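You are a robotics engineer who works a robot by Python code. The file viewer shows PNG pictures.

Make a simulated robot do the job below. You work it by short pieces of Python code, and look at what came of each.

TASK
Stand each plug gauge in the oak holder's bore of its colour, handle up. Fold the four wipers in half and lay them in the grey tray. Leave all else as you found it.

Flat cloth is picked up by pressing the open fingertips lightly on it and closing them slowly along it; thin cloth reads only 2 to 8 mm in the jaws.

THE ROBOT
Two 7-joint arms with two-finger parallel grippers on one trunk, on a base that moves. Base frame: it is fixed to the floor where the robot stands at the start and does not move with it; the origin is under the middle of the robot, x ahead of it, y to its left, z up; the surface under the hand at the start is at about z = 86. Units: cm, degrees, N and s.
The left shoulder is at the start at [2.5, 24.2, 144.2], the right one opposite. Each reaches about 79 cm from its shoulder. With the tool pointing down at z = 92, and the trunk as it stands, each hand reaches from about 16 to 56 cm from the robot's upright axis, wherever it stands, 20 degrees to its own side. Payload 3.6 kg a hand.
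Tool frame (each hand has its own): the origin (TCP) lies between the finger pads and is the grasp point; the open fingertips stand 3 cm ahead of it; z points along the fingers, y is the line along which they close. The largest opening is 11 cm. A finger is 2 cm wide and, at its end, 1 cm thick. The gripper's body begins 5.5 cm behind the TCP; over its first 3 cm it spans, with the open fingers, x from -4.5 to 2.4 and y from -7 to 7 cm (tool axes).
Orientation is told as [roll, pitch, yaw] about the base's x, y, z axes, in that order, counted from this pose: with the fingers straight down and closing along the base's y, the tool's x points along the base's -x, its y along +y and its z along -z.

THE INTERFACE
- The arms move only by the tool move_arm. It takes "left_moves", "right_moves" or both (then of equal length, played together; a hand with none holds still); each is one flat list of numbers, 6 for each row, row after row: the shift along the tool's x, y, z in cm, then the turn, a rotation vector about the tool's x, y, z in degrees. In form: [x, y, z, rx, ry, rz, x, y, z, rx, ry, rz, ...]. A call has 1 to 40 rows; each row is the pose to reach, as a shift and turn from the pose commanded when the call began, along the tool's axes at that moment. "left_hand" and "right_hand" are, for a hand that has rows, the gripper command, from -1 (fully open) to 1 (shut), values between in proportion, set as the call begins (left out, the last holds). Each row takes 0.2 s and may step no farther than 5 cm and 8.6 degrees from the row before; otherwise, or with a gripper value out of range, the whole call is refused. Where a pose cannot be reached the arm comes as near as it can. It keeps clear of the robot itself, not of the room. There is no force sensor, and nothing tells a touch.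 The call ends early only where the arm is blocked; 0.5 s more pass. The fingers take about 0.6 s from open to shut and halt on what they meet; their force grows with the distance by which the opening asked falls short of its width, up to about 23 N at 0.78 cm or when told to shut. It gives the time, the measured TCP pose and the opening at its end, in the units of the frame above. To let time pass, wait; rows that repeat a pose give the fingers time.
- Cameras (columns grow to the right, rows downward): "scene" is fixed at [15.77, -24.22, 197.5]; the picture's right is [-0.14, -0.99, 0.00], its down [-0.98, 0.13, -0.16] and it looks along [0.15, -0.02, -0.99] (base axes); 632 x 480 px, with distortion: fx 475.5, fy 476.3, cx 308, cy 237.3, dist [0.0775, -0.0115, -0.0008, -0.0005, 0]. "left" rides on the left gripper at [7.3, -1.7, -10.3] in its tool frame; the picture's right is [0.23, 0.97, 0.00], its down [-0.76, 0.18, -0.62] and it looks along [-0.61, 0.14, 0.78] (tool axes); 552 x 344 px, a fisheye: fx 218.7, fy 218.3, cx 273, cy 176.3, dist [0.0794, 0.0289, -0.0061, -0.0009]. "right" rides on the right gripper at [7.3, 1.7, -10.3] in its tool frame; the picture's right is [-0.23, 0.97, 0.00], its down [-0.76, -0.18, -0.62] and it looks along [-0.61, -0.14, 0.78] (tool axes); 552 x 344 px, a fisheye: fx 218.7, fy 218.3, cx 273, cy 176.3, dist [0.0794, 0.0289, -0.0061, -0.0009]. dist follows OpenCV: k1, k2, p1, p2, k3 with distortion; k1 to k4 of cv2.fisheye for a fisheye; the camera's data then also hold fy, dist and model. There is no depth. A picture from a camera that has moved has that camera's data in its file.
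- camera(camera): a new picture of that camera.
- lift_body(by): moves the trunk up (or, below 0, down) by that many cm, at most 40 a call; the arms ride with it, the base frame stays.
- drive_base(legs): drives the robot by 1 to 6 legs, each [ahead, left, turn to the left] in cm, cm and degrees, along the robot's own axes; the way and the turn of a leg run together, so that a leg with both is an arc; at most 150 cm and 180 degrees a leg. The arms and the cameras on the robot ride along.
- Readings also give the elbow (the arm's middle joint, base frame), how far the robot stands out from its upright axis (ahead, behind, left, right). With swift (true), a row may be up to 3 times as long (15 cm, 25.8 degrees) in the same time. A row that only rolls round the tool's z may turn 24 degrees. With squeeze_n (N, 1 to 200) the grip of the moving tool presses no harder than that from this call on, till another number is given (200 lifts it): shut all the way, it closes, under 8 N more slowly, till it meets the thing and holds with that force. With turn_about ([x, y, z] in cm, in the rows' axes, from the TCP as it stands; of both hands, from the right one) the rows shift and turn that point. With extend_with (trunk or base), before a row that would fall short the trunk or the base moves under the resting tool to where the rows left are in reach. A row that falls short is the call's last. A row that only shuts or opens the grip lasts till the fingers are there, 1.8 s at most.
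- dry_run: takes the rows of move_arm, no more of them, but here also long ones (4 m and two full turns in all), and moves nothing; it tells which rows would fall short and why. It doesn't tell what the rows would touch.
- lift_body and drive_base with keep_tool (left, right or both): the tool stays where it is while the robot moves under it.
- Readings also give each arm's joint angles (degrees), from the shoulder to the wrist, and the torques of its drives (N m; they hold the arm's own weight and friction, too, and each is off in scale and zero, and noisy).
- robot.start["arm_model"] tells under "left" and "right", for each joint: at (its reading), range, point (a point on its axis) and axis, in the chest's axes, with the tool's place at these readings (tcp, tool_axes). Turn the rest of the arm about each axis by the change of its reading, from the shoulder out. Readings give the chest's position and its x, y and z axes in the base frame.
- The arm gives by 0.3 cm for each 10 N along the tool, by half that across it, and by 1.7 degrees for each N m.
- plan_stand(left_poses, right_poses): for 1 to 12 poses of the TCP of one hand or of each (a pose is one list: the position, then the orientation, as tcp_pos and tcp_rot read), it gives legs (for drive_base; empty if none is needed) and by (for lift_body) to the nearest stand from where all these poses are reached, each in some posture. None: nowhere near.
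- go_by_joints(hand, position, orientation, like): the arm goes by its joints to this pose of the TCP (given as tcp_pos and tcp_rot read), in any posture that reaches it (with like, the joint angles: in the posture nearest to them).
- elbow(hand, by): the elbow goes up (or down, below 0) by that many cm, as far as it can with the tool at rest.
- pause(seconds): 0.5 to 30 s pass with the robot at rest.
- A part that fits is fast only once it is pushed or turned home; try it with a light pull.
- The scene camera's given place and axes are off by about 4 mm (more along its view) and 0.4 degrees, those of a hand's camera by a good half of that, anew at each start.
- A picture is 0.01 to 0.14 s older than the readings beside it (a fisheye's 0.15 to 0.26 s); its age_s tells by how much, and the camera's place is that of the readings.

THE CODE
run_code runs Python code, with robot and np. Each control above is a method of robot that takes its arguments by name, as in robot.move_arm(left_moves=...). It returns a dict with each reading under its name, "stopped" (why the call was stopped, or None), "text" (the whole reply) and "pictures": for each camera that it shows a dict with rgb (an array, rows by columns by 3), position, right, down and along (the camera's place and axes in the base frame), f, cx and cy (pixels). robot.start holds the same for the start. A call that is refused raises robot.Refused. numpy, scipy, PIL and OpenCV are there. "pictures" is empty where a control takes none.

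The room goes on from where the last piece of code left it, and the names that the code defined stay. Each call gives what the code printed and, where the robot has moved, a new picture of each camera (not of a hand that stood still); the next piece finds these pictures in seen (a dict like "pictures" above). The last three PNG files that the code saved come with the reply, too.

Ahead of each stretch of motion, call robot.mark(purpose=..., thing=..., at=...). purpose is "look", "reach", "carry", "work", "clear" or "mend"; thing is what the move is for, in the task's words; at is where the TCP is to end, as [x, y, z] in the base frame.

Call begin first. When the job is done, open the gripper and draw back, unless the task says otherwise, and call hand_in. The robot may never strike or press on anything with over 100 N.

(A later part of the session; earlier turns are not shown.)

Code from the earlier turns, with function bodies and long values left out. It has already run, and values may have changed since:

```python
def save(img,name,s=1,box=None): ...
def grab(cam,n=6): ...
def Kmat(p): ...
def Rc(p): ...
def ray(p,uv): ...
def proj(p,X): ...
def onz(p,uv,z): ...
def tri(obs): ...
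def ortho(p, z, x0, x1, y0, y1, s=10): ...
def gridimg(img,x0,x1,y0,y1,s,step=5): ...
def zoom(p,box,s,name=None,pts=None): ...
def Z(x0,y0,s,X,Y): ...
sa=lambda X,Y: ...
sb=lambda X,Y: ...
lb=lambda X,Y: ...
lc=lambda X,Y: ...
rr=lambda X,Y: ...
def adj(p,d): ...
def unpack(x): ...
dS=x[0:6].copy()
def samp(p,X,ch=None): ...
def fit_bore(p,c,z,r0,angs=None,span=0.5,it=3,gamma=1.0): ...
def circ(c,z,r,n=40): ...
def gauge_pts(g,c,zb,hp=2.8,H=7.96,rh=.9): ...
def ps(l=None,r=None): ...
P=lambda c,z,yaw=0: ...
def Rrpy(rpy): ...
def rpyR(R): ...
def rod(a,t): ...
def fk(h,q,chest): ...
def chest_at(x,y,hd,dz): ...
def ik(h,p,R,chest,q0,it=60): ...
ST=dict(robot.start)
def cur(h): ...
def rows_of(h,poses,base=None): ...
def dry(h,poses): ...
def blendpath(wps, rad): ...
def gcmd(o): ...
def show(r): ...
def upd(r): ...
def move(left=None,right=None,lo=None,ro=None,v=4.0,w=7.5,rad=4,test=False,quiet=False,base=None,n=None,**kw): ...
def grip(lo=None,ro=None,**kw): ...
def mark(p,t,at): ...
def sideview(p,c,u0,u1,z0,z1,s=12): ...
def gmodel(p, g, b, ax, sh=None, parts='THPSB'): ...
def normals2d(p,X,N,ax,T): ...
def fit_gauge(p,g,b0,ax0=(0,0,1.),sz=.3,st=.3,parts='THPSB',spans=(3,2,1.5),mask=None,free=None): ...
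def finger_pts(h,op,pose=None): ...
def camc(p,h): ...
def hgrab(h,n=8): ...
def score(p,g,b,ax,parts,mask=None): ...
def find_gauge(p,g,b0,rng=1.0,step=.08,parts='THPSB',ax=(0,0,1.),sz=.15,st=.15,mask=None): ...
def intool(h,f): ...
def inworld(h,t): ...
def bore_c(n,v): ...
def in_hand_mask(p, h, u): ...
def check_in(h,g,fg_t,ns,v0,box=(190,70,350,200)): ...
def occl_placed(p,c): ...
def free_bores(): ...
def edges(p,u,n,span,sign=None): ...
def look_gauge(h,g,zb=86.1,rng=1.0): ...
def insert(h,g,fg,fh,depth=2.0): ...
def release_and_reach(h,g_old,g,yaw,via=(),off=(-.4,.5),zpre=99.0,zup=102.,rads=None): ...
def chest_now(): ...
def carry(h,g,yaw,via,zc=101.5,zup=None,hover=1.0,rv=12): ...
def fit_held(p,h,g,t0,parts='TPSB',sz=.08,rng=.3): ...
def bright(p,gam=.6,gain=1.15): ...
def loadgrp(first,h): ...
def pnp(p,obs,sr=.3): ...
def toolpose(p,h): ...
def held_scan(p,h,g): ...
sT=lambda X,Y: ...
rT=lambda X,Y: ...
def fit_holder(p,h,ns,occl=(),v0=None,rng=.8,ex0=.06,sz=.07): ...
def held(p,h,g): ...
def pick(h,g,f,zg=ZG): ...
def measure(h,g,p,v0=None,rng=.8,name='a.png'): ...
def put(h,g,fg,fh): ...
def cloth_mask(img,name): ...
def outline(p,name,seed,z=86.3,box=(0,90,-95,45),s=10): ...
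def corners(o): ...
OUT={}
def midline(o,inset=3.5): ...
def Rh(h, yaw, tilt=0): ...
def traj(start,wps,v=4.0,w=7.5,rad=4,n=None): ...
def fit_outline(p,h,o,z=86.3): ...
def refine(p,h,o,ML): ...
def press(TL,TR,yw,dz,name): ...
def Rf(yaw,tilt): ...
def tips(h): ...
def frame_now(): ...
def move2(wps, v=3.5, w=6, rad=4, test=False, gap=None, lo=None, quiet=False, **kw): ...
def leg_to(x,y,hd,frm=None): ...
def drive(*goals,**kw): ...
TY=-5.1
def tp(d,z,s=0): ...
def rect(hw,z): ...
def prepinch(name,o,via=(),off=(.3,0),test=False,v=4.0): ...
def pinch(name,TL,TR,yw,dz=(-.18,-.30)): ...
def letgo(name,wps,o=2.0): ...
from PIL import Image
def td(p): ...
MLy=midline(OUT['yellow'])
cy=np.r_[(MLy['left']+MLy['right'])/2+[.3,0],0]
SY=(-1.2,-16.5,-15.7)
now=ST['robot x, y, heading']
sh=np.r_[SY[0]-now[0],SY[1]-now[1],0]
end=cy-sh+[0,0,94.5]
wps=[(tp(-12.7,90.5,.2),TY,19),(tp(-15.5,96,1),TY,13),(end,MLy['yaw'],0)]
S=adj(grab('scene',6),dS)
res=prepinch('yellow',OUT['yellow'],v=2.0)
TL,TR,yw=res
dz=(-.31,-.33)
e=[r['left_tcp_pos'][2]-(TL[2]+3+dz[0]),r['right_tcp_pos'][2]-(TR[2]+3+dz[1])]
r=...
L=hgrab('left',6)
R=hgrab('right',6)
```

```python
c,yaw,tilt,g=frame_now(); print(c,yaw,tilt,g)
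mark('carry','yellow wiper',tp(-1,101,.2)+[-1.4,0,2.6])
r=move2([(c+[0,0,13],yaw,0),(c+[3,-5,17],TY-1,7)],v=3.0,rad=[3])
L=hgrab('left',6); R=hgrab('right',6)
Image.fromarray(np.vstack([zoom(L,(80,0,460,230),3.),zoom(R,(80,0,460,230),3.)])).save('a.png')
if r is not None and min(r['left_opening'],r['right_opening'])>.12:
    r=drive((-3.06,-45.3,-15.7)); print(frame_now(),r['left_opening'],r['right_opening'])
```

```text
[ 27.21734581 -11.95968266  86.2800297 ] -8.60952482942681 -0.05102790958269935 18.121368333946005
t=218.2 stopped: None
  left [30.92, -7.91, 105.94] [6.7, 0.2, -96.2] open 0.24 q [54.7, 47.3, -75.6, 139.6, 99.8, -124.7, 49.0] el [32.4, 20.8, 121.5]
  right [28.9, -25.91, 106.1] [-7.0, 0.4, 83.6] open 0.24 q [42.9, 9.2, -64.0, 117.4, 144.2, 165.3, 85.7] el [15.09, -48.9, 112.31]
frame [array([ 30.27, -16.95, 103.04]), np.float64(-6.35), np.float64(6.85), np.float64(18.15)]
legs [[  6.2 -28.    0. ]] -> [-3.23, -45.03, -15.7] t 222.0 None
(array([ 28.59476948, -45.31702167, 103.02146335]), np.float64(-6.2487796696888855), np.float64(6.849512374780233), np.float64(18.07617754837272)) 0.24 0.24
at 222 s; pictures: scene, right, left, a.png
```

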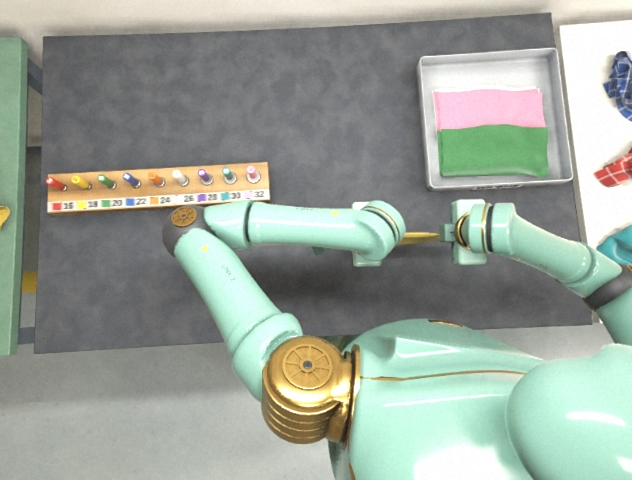

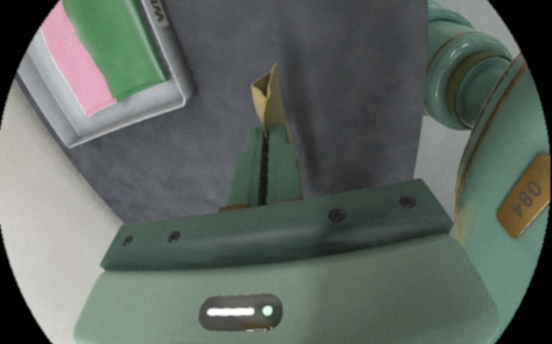

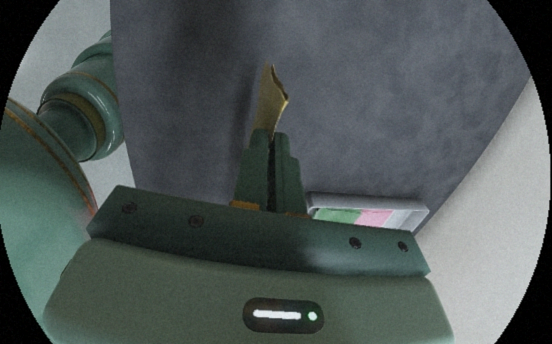

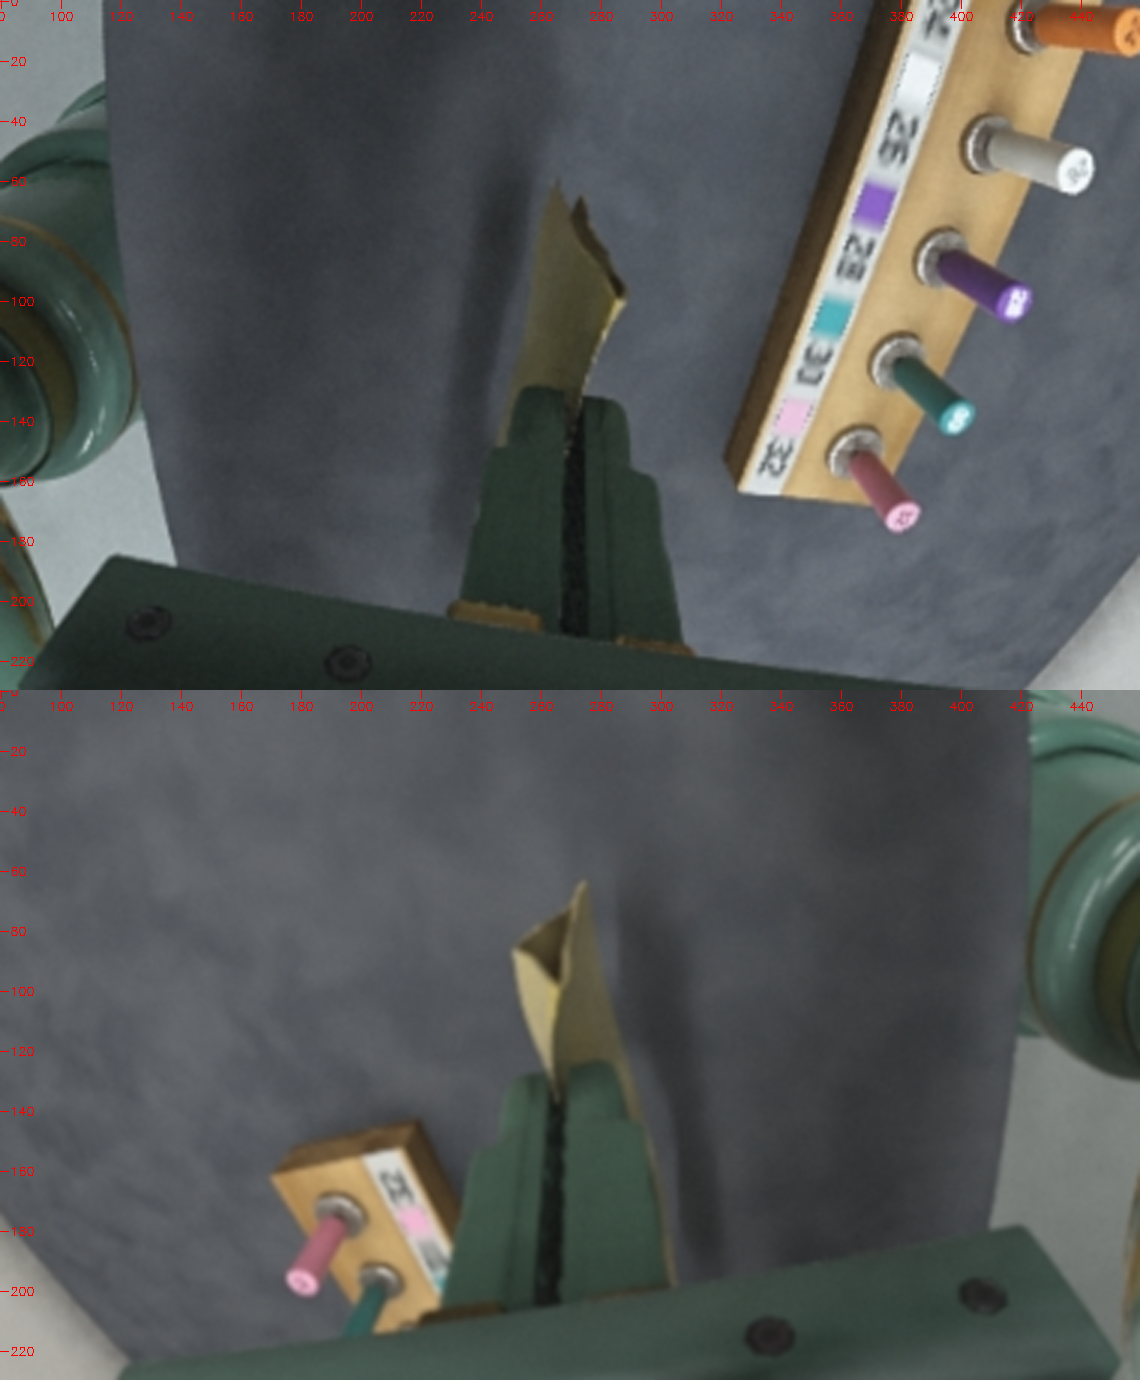

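```python
mark('carry','yellow wiper',tp(-.6,101.6,.2)+[-1.5,0,2.6])
r=move2([(tp(-17,105,3),TY,17),(tp(-.6,104.3,.2),TY,30),(tp(-.6,101.6,.2),TY,30)],v=3.0,rad=[8,2.5])
S=adj(grab('scene',4),dS); L=hgrab('left',6); R=hgrab('right',6)
zoom(S,(400,30,600,230),5,'a.png')
Image.fromarray(np.hstack([zoom(L,(150,20,330,160),4),zoom(R,(210,20,390,160),4)])).save('b.png')
```

```text
t=226.1 stopped: None
  left [53.99, -64.65, 104.14] [30.0, 0.1, -95.1] open 0.24 q [69.3, -9.4, -76.2, 45.7, 59.5, -87.9, 4.7] el [31.79, -38.01, 124.0]
  right [52.36, -82.62, 104.13] [-30.1, -0.2, 85.0] open 0.24 q [43.6, -6.5, 7.5, 69.0, 148.4, 96.4, 45.8] el [16.29, -72.3, 113.71]
frame [array([ 54.67, -73.76, 101.54]), np.float64(-5.17), np.float64(30.05), np.float64(18.04)]
at 228 s; pictures: scene, right, left, a.png, b.png
```

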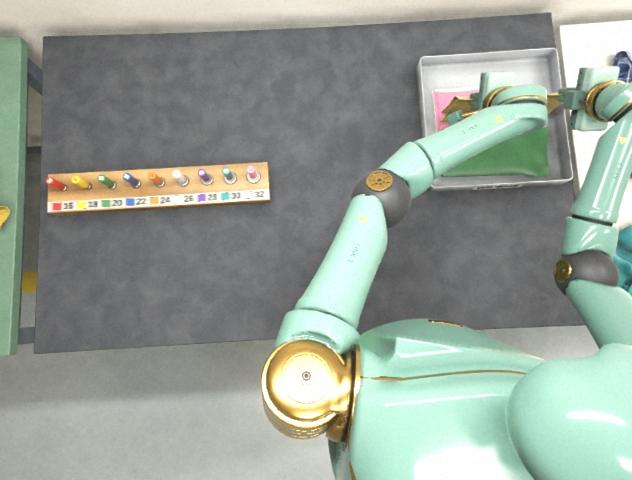

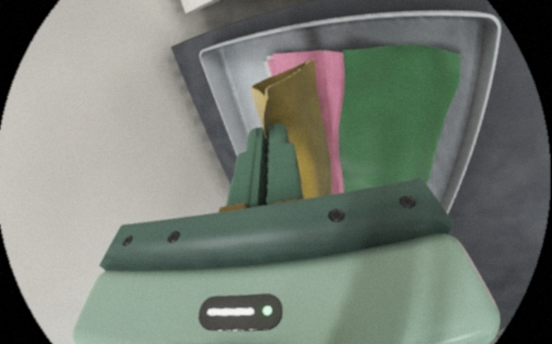

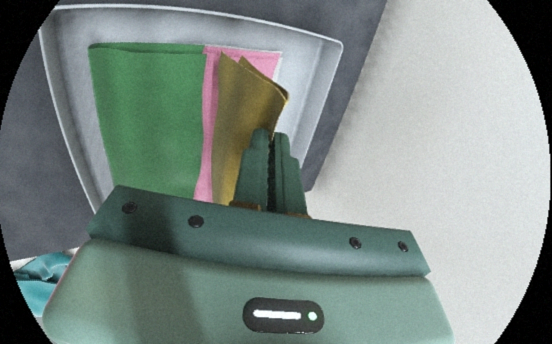

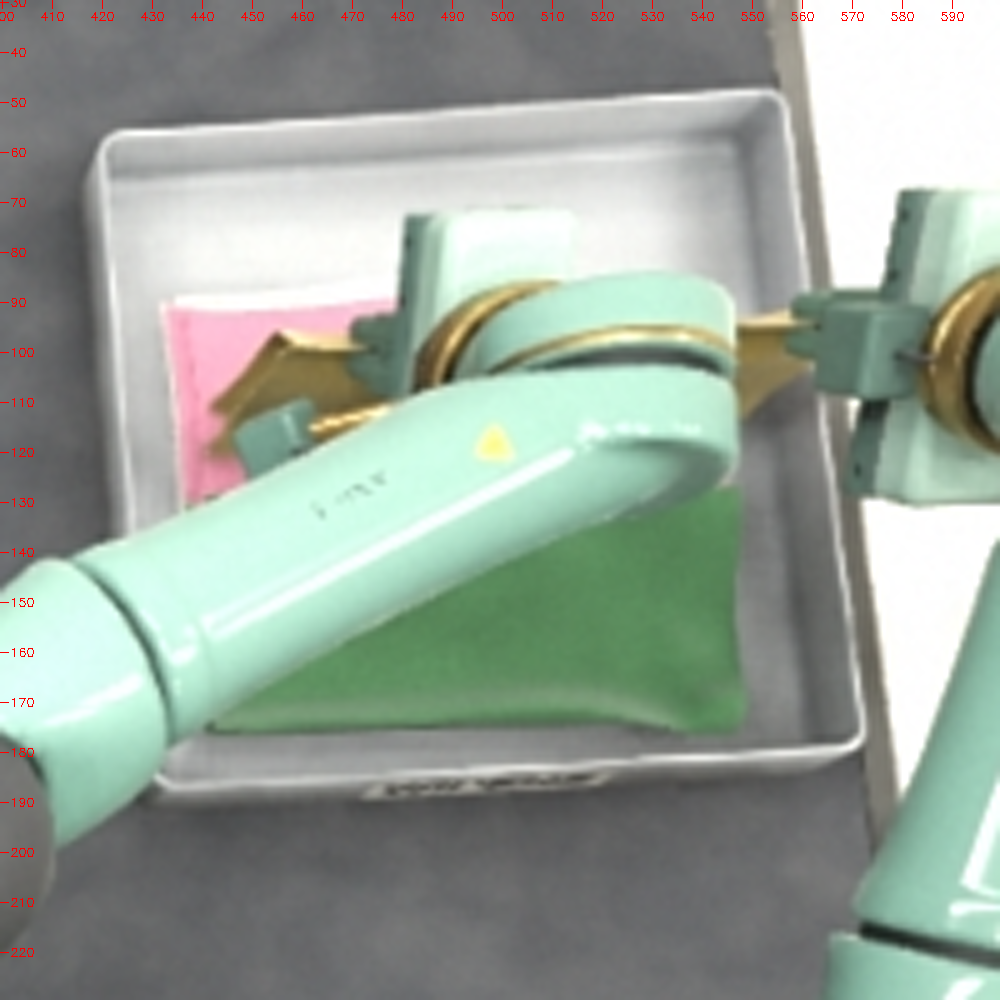

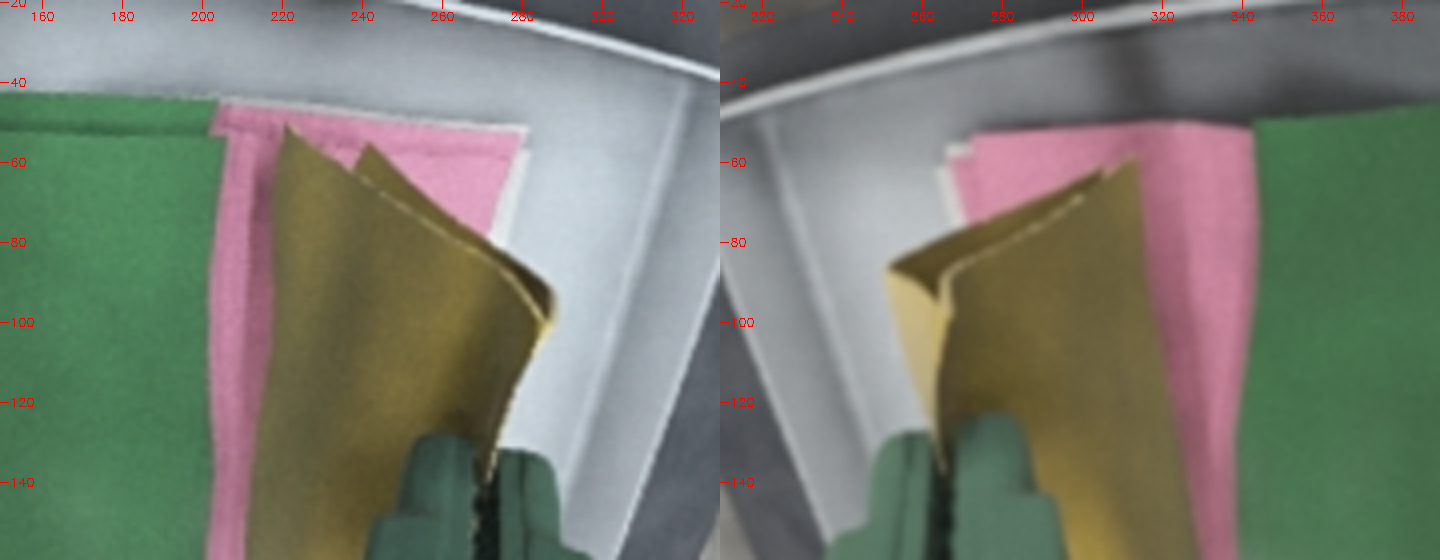

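```python
def t2(a,b):
    x=tri([(S,a),(L,b)]); return x
for a,b in (((441,121),(221,50)),((441.5,112),(241,55)),((441.5,129.5),(206,53.5)),((441,175),(91,49)),((455,96.5),(288,95))):
    try:
        x=t2(a,b); print(td(x[0] if isinstance(x,tuple) else x), x[1:] if isinstance(x,tuple) else '')
    except Exception as ex: print(ex)
```

```text
[-2.02 13.48 93.97] ([array([-0.1, -0.2]), array([-0.6,  0.1])],)
[-8.000e-02  1.324e+01  9.409e+01] ([array([-0.1,  0.3]), array([0.8, 0.3])],)
[-2.01 12.11 89.08] ([array([-0.6, -0.7]), array([-1.8,  1.1])],)
[-12.86  12.49  87.65] ([array([0.5, 0.1]), array([ 0.3, -1.2])],)
[-1.0000e-02  1.2520e+01  1.0175e+02] ([array([ 0.2, -0. ]), array([ 0.1, -0.5])],)
at 228 s; pictures: none, as the robot has not moved
```

```python
mark('carry','yellow wiper',tp(-11.3,89.3,.2)+[-1.1,0,2.8])
r=move2([(tp(-1.1,99.5,.2),TY,30),(tp(-6.6,94.1,.2),TY,27),(tp(-11.3,89.3,.2),TY,24)],v=1.6,rad=[1,3])
S=adj(grab('scene',4),dS); L=hgrab('left',6); R=hgrab('right',6)
zoom(S,(400,30,600,230),5,'a.png')
Image.fromarray(np.vstack([zoom(L,(100,0,480,230),3.2),zoom(R,(80,0,460,230),3.2)])).save('b.png'); print(td(tips('left')),td(tips('right')))
```

```text
t=230.4 stopped: None
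  left [43.53, -63.66, 92.07] [23.8, 0.2, -95.1] open 0.24 q [54.4, -7.5, -81.6, 55.0, 53.4, -87.7, 15.5] el [28.4, -35.99, 116.8]
  right [41.98, -81.62, 92.08] [-23.8, 0.4, 85.0] open 0.24 q [23.0, -7.1, 9.1, 80.9, 149.7, 92.8, 43.3] el [7.7, -69.69, 107.2]
frame [array([ 43.96, -72.75,  89.33]), np.float64(-4.93), np.float64(23.8), np.float64(18.05)]
[-11.38   9.22  89.33] [-11.32  -8.84  89.34]
at 230 s; pictures: scene, right, left, a.png, b.png
```

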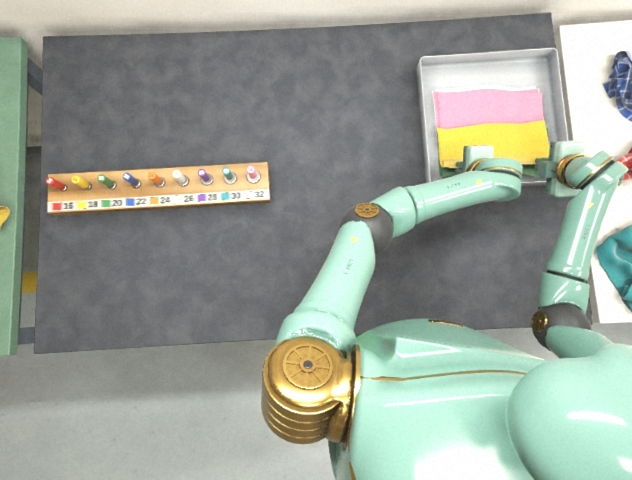

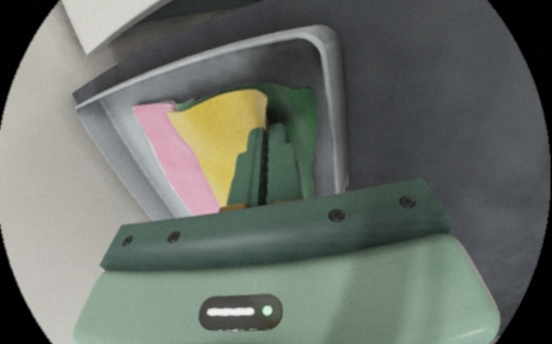

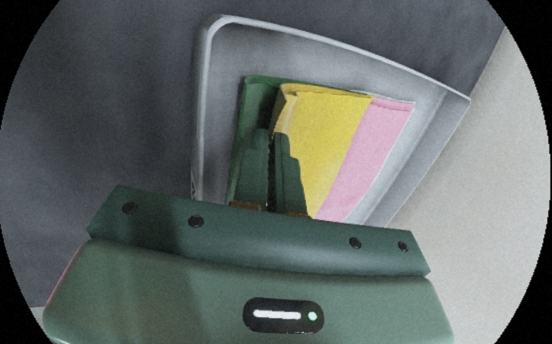

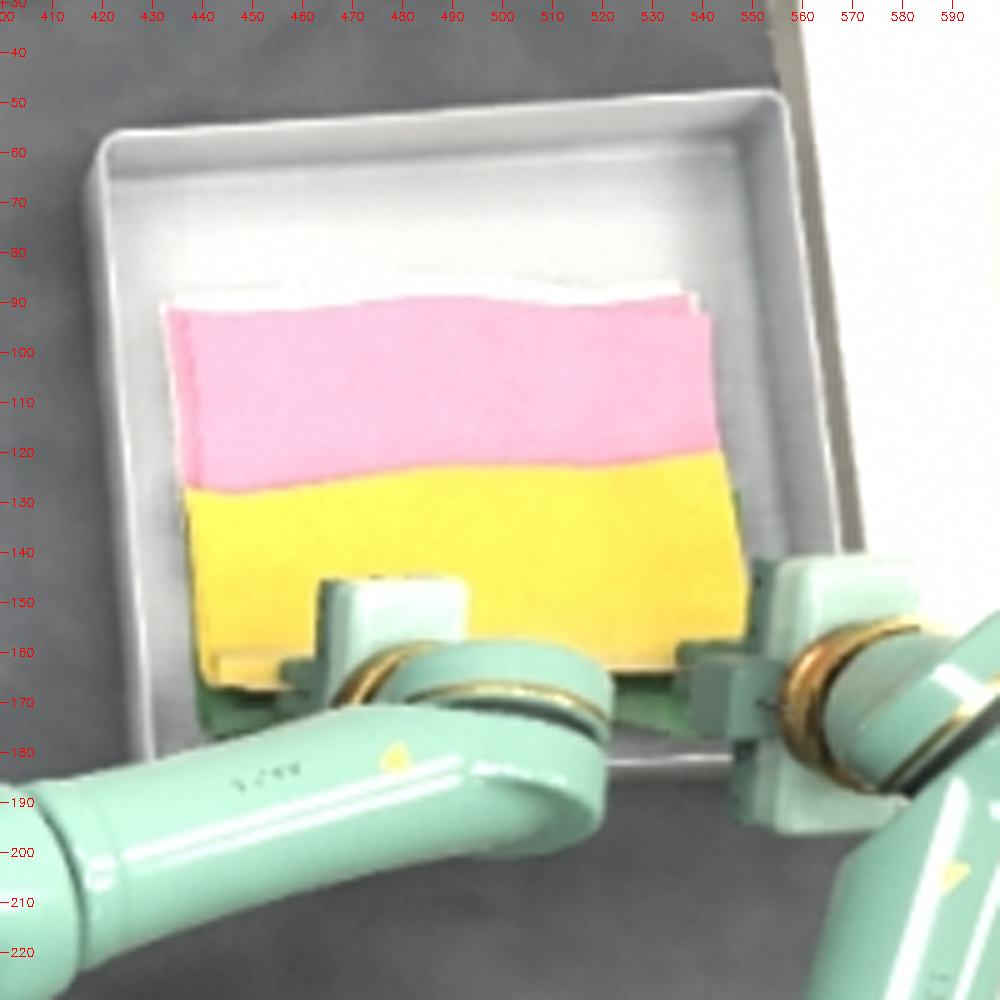

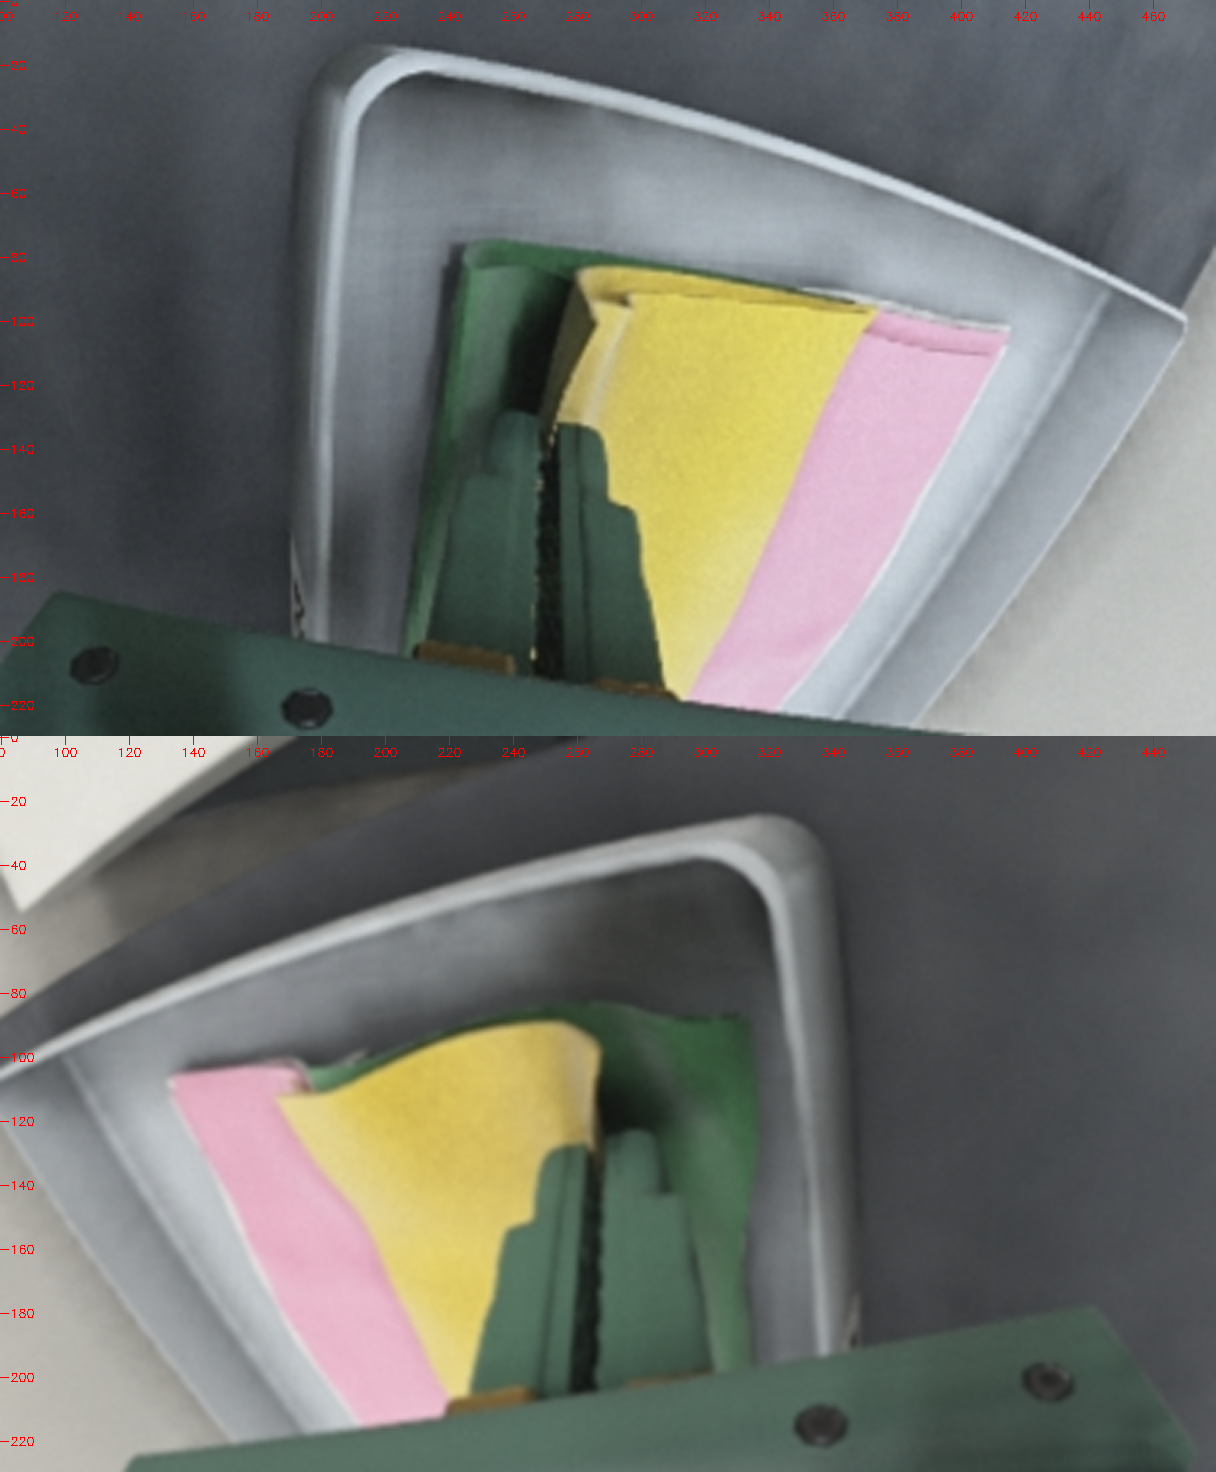

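```python
mark('clear','yellow wiper',tp(-17,99,.5)+[-.8,0,2.9])
r=upd(robot.move_arm(left_moves=[0.]*6,right_moves=[0.]*6,left_hand=gcmd(2.0),right_hand=gcmd(2.0),squeeze_n=200))
r=move2([(tp(-12.7,90.7,.2),TY,22),(tp(-14.8,94.5,.3),TY,19),(tp(-17,99,.5),TY,16)],v=2.6,rad=[1.5,3])
S=adj(grab('scene',6),dS); L=hgrab('left',8); R=hgrab('right',8)
zoom(S,(400,30,600,230),5,'a.png')
Image.fromarray(np.vstack([zoom(L,(200,0,480,220),4),zoom(R,(60,0,340,220),4)])).save('b.png')
```

```text
t=232.9 stopped: None
  left [38.3, -62.77, 101.83] [16.3, -0.3, -95.0] open 2.04 q [57.4, -1.8, -74.5, 80.2, 75.9, -118.0, 33.1] el [30.78, -33.41, 117.99]
  right [36.73, -80.92, 101.82] [-16.0, -0.2, 84.7] open 2.04 q [22.9, 4.5, -3.0, 102.4, 137.1, 135.9, 33.9] el [6.2, -75.11, 106.99]
frame [array([ 38.35, -71.92,  98.94]), np.float64(-4.99), np.float64(16.15), np.float64(18.2)]
at 233 s; pictures: scene, right, left, a.png, b.png
```

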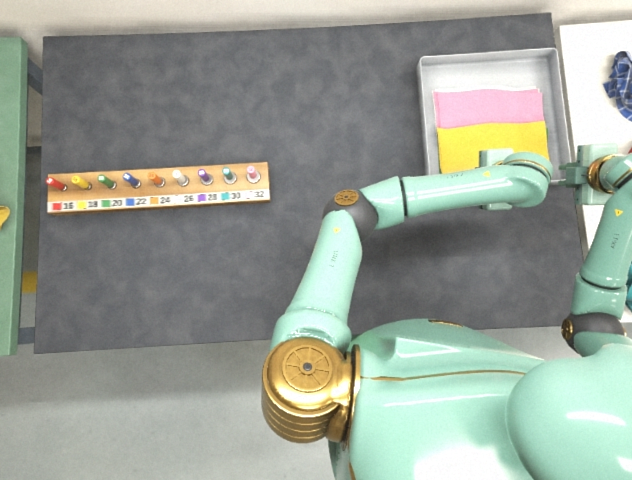

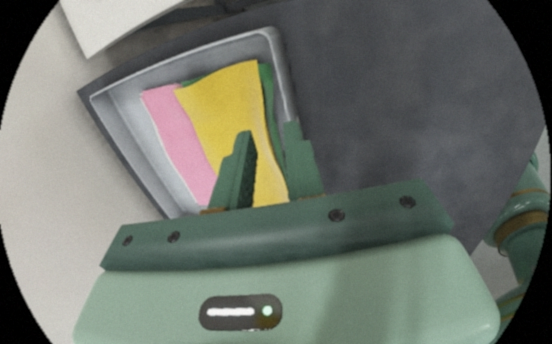

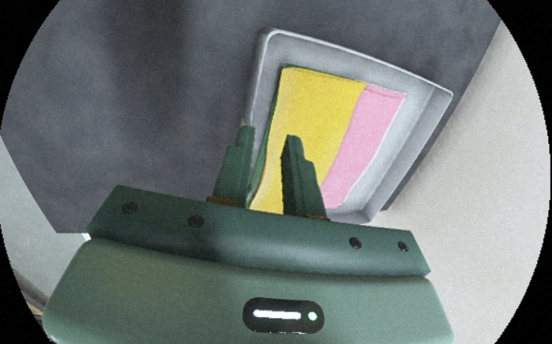

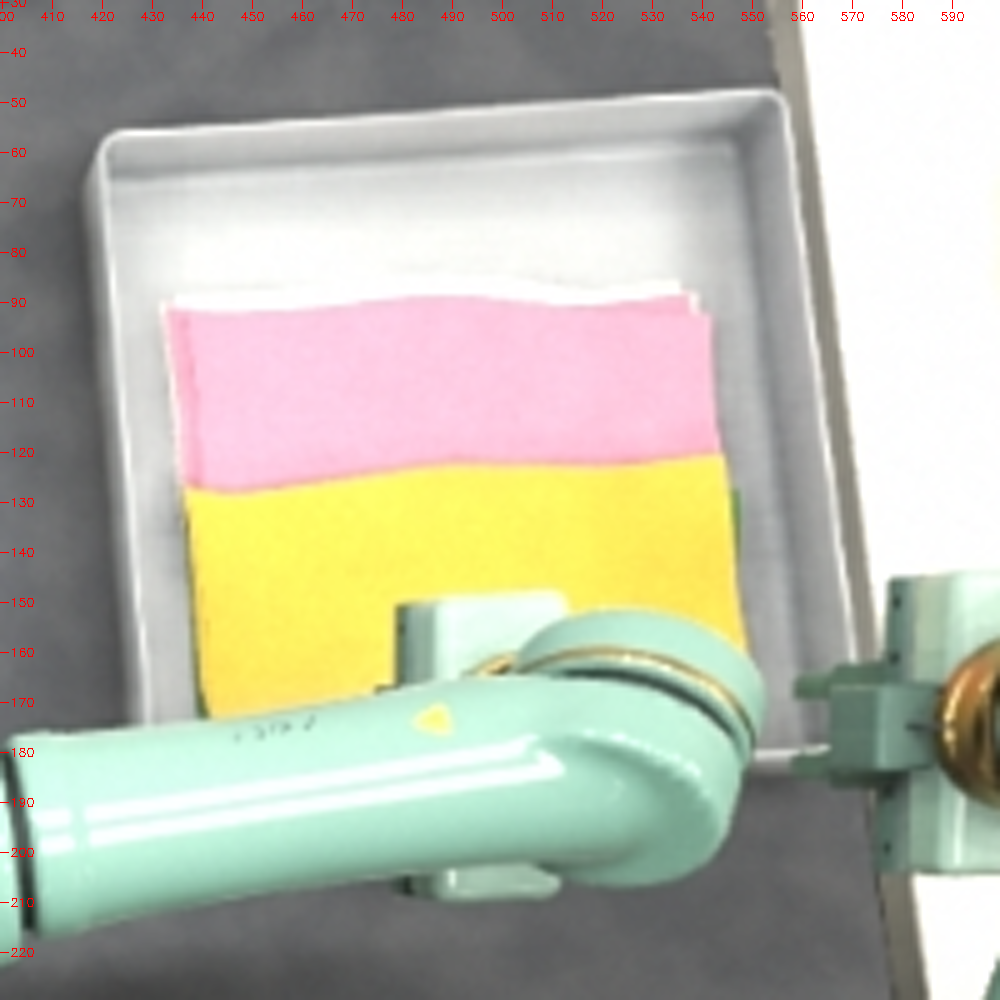

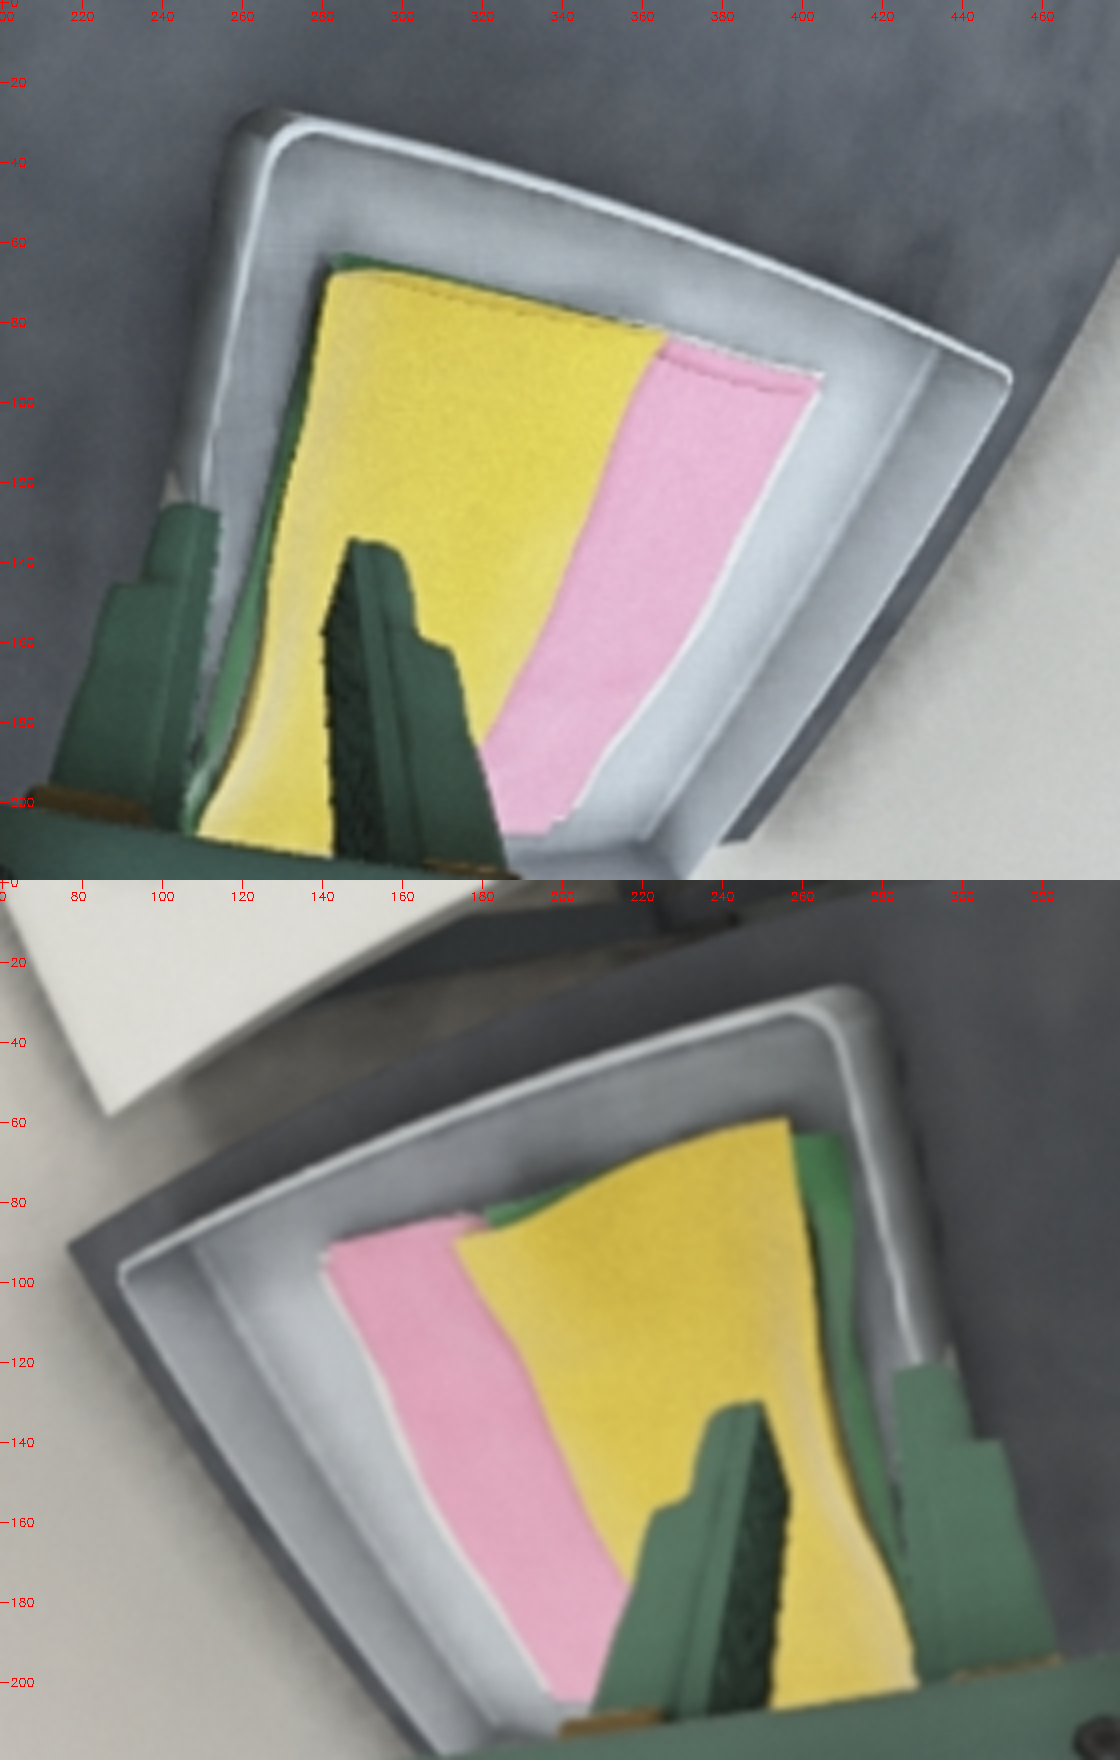

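```python
end=np.array([27.,-62.,101.])
mark('clear','wipers',end+[0,0,3])
r=move2([(end,TY-4,6)],v=3.0,lo=11)
S=adj(grab('scene',10),dS); L=hgrab('left',8); R=hgrab('right',8)
S0=robot.start['pictures']['scene']['rgb']
Image.fromarray(np.vstack([np.array(Image.fromarray(S0).resize((1106,840))),np.array(Image.fromarray(S['rgb']).resize((1106,840)))])).save('a.png')
zoom(S,(400,30,600,230),5,'b.png'); zoom(S,(35,150,285,225),6,'c.png')
```

```text
t=234.8 stopped: None
  left [28.14, -53.01, 104.1] [6.0, 0.0, -99.0] open 10.99 q [56.6, 14.1, -79.1, 113.9, 100.8, -132.7, 56.5] el [32.7, -25.0, 117.52]
  right [25.19, -70.97, 104.01] [-6.3, 0.2, 80.8] open 10.99 q [23.1, 27.5, -35.3, 127.4, 141.1, 164.4, 60.5] el [2.0, -85.01, 109.39]
frame [array([ 26.98, -62.05, 101.07]), np.float64(-9.28), np.float64(6.15), np.float64(18.21)]
at 235 s; pictures: scene, right, left, a.png, b.png, c.png
```

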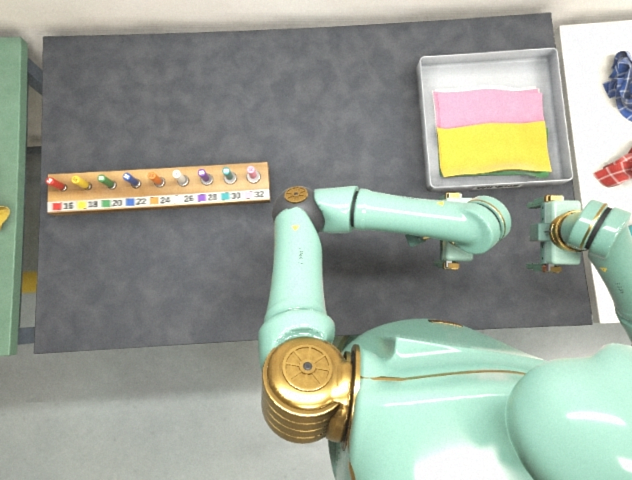

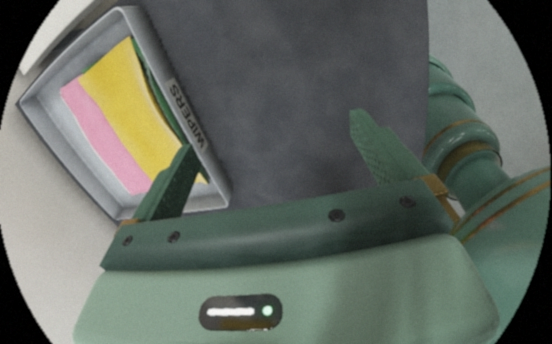

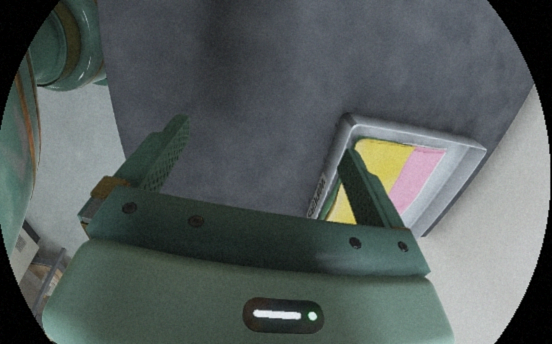

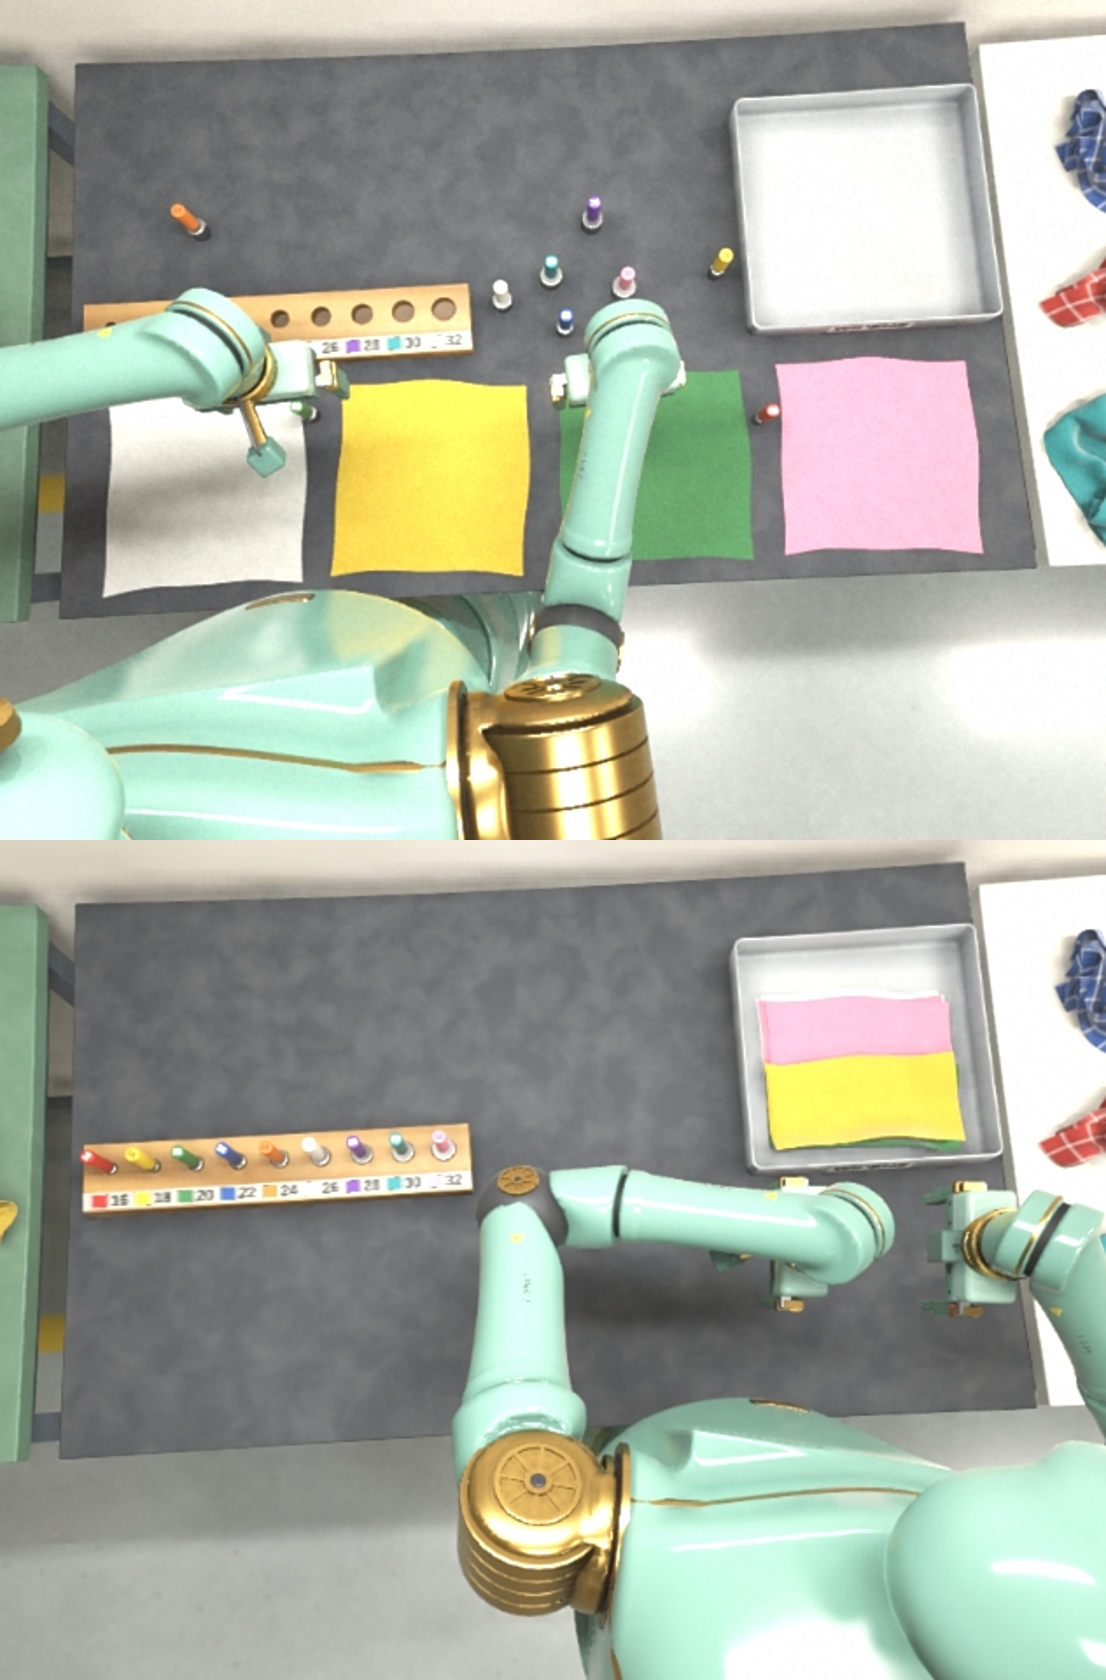

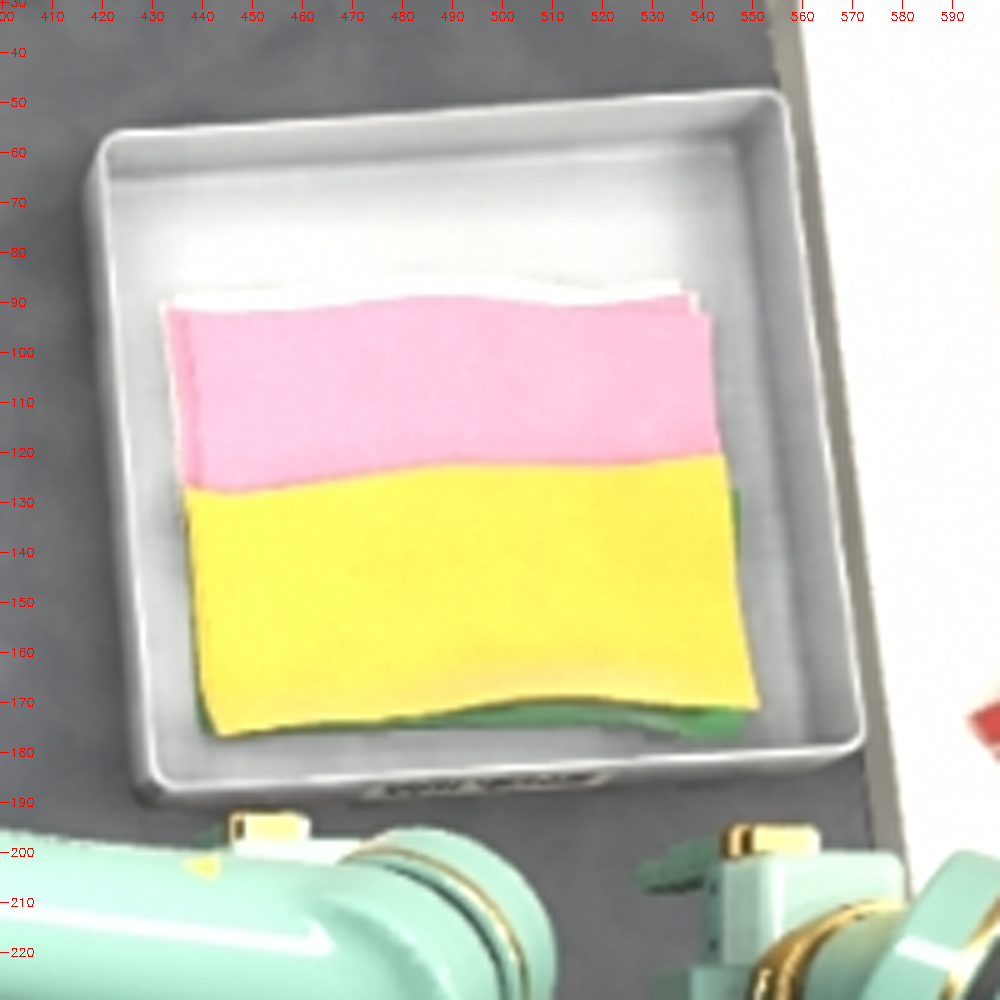

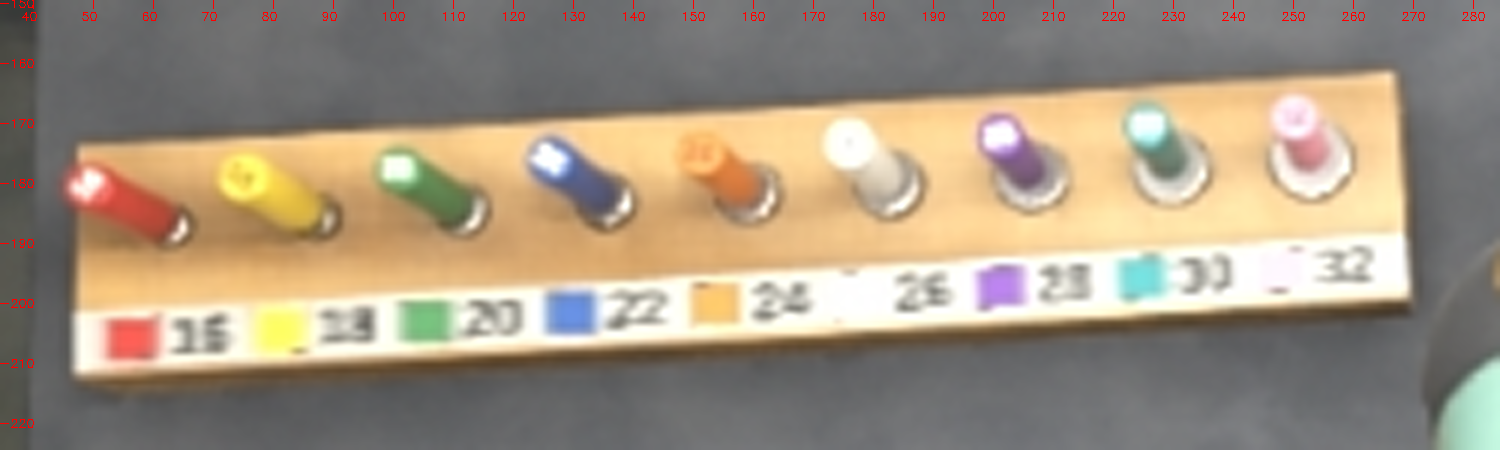

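Request:
hand_in()

```text
Handed in.
```

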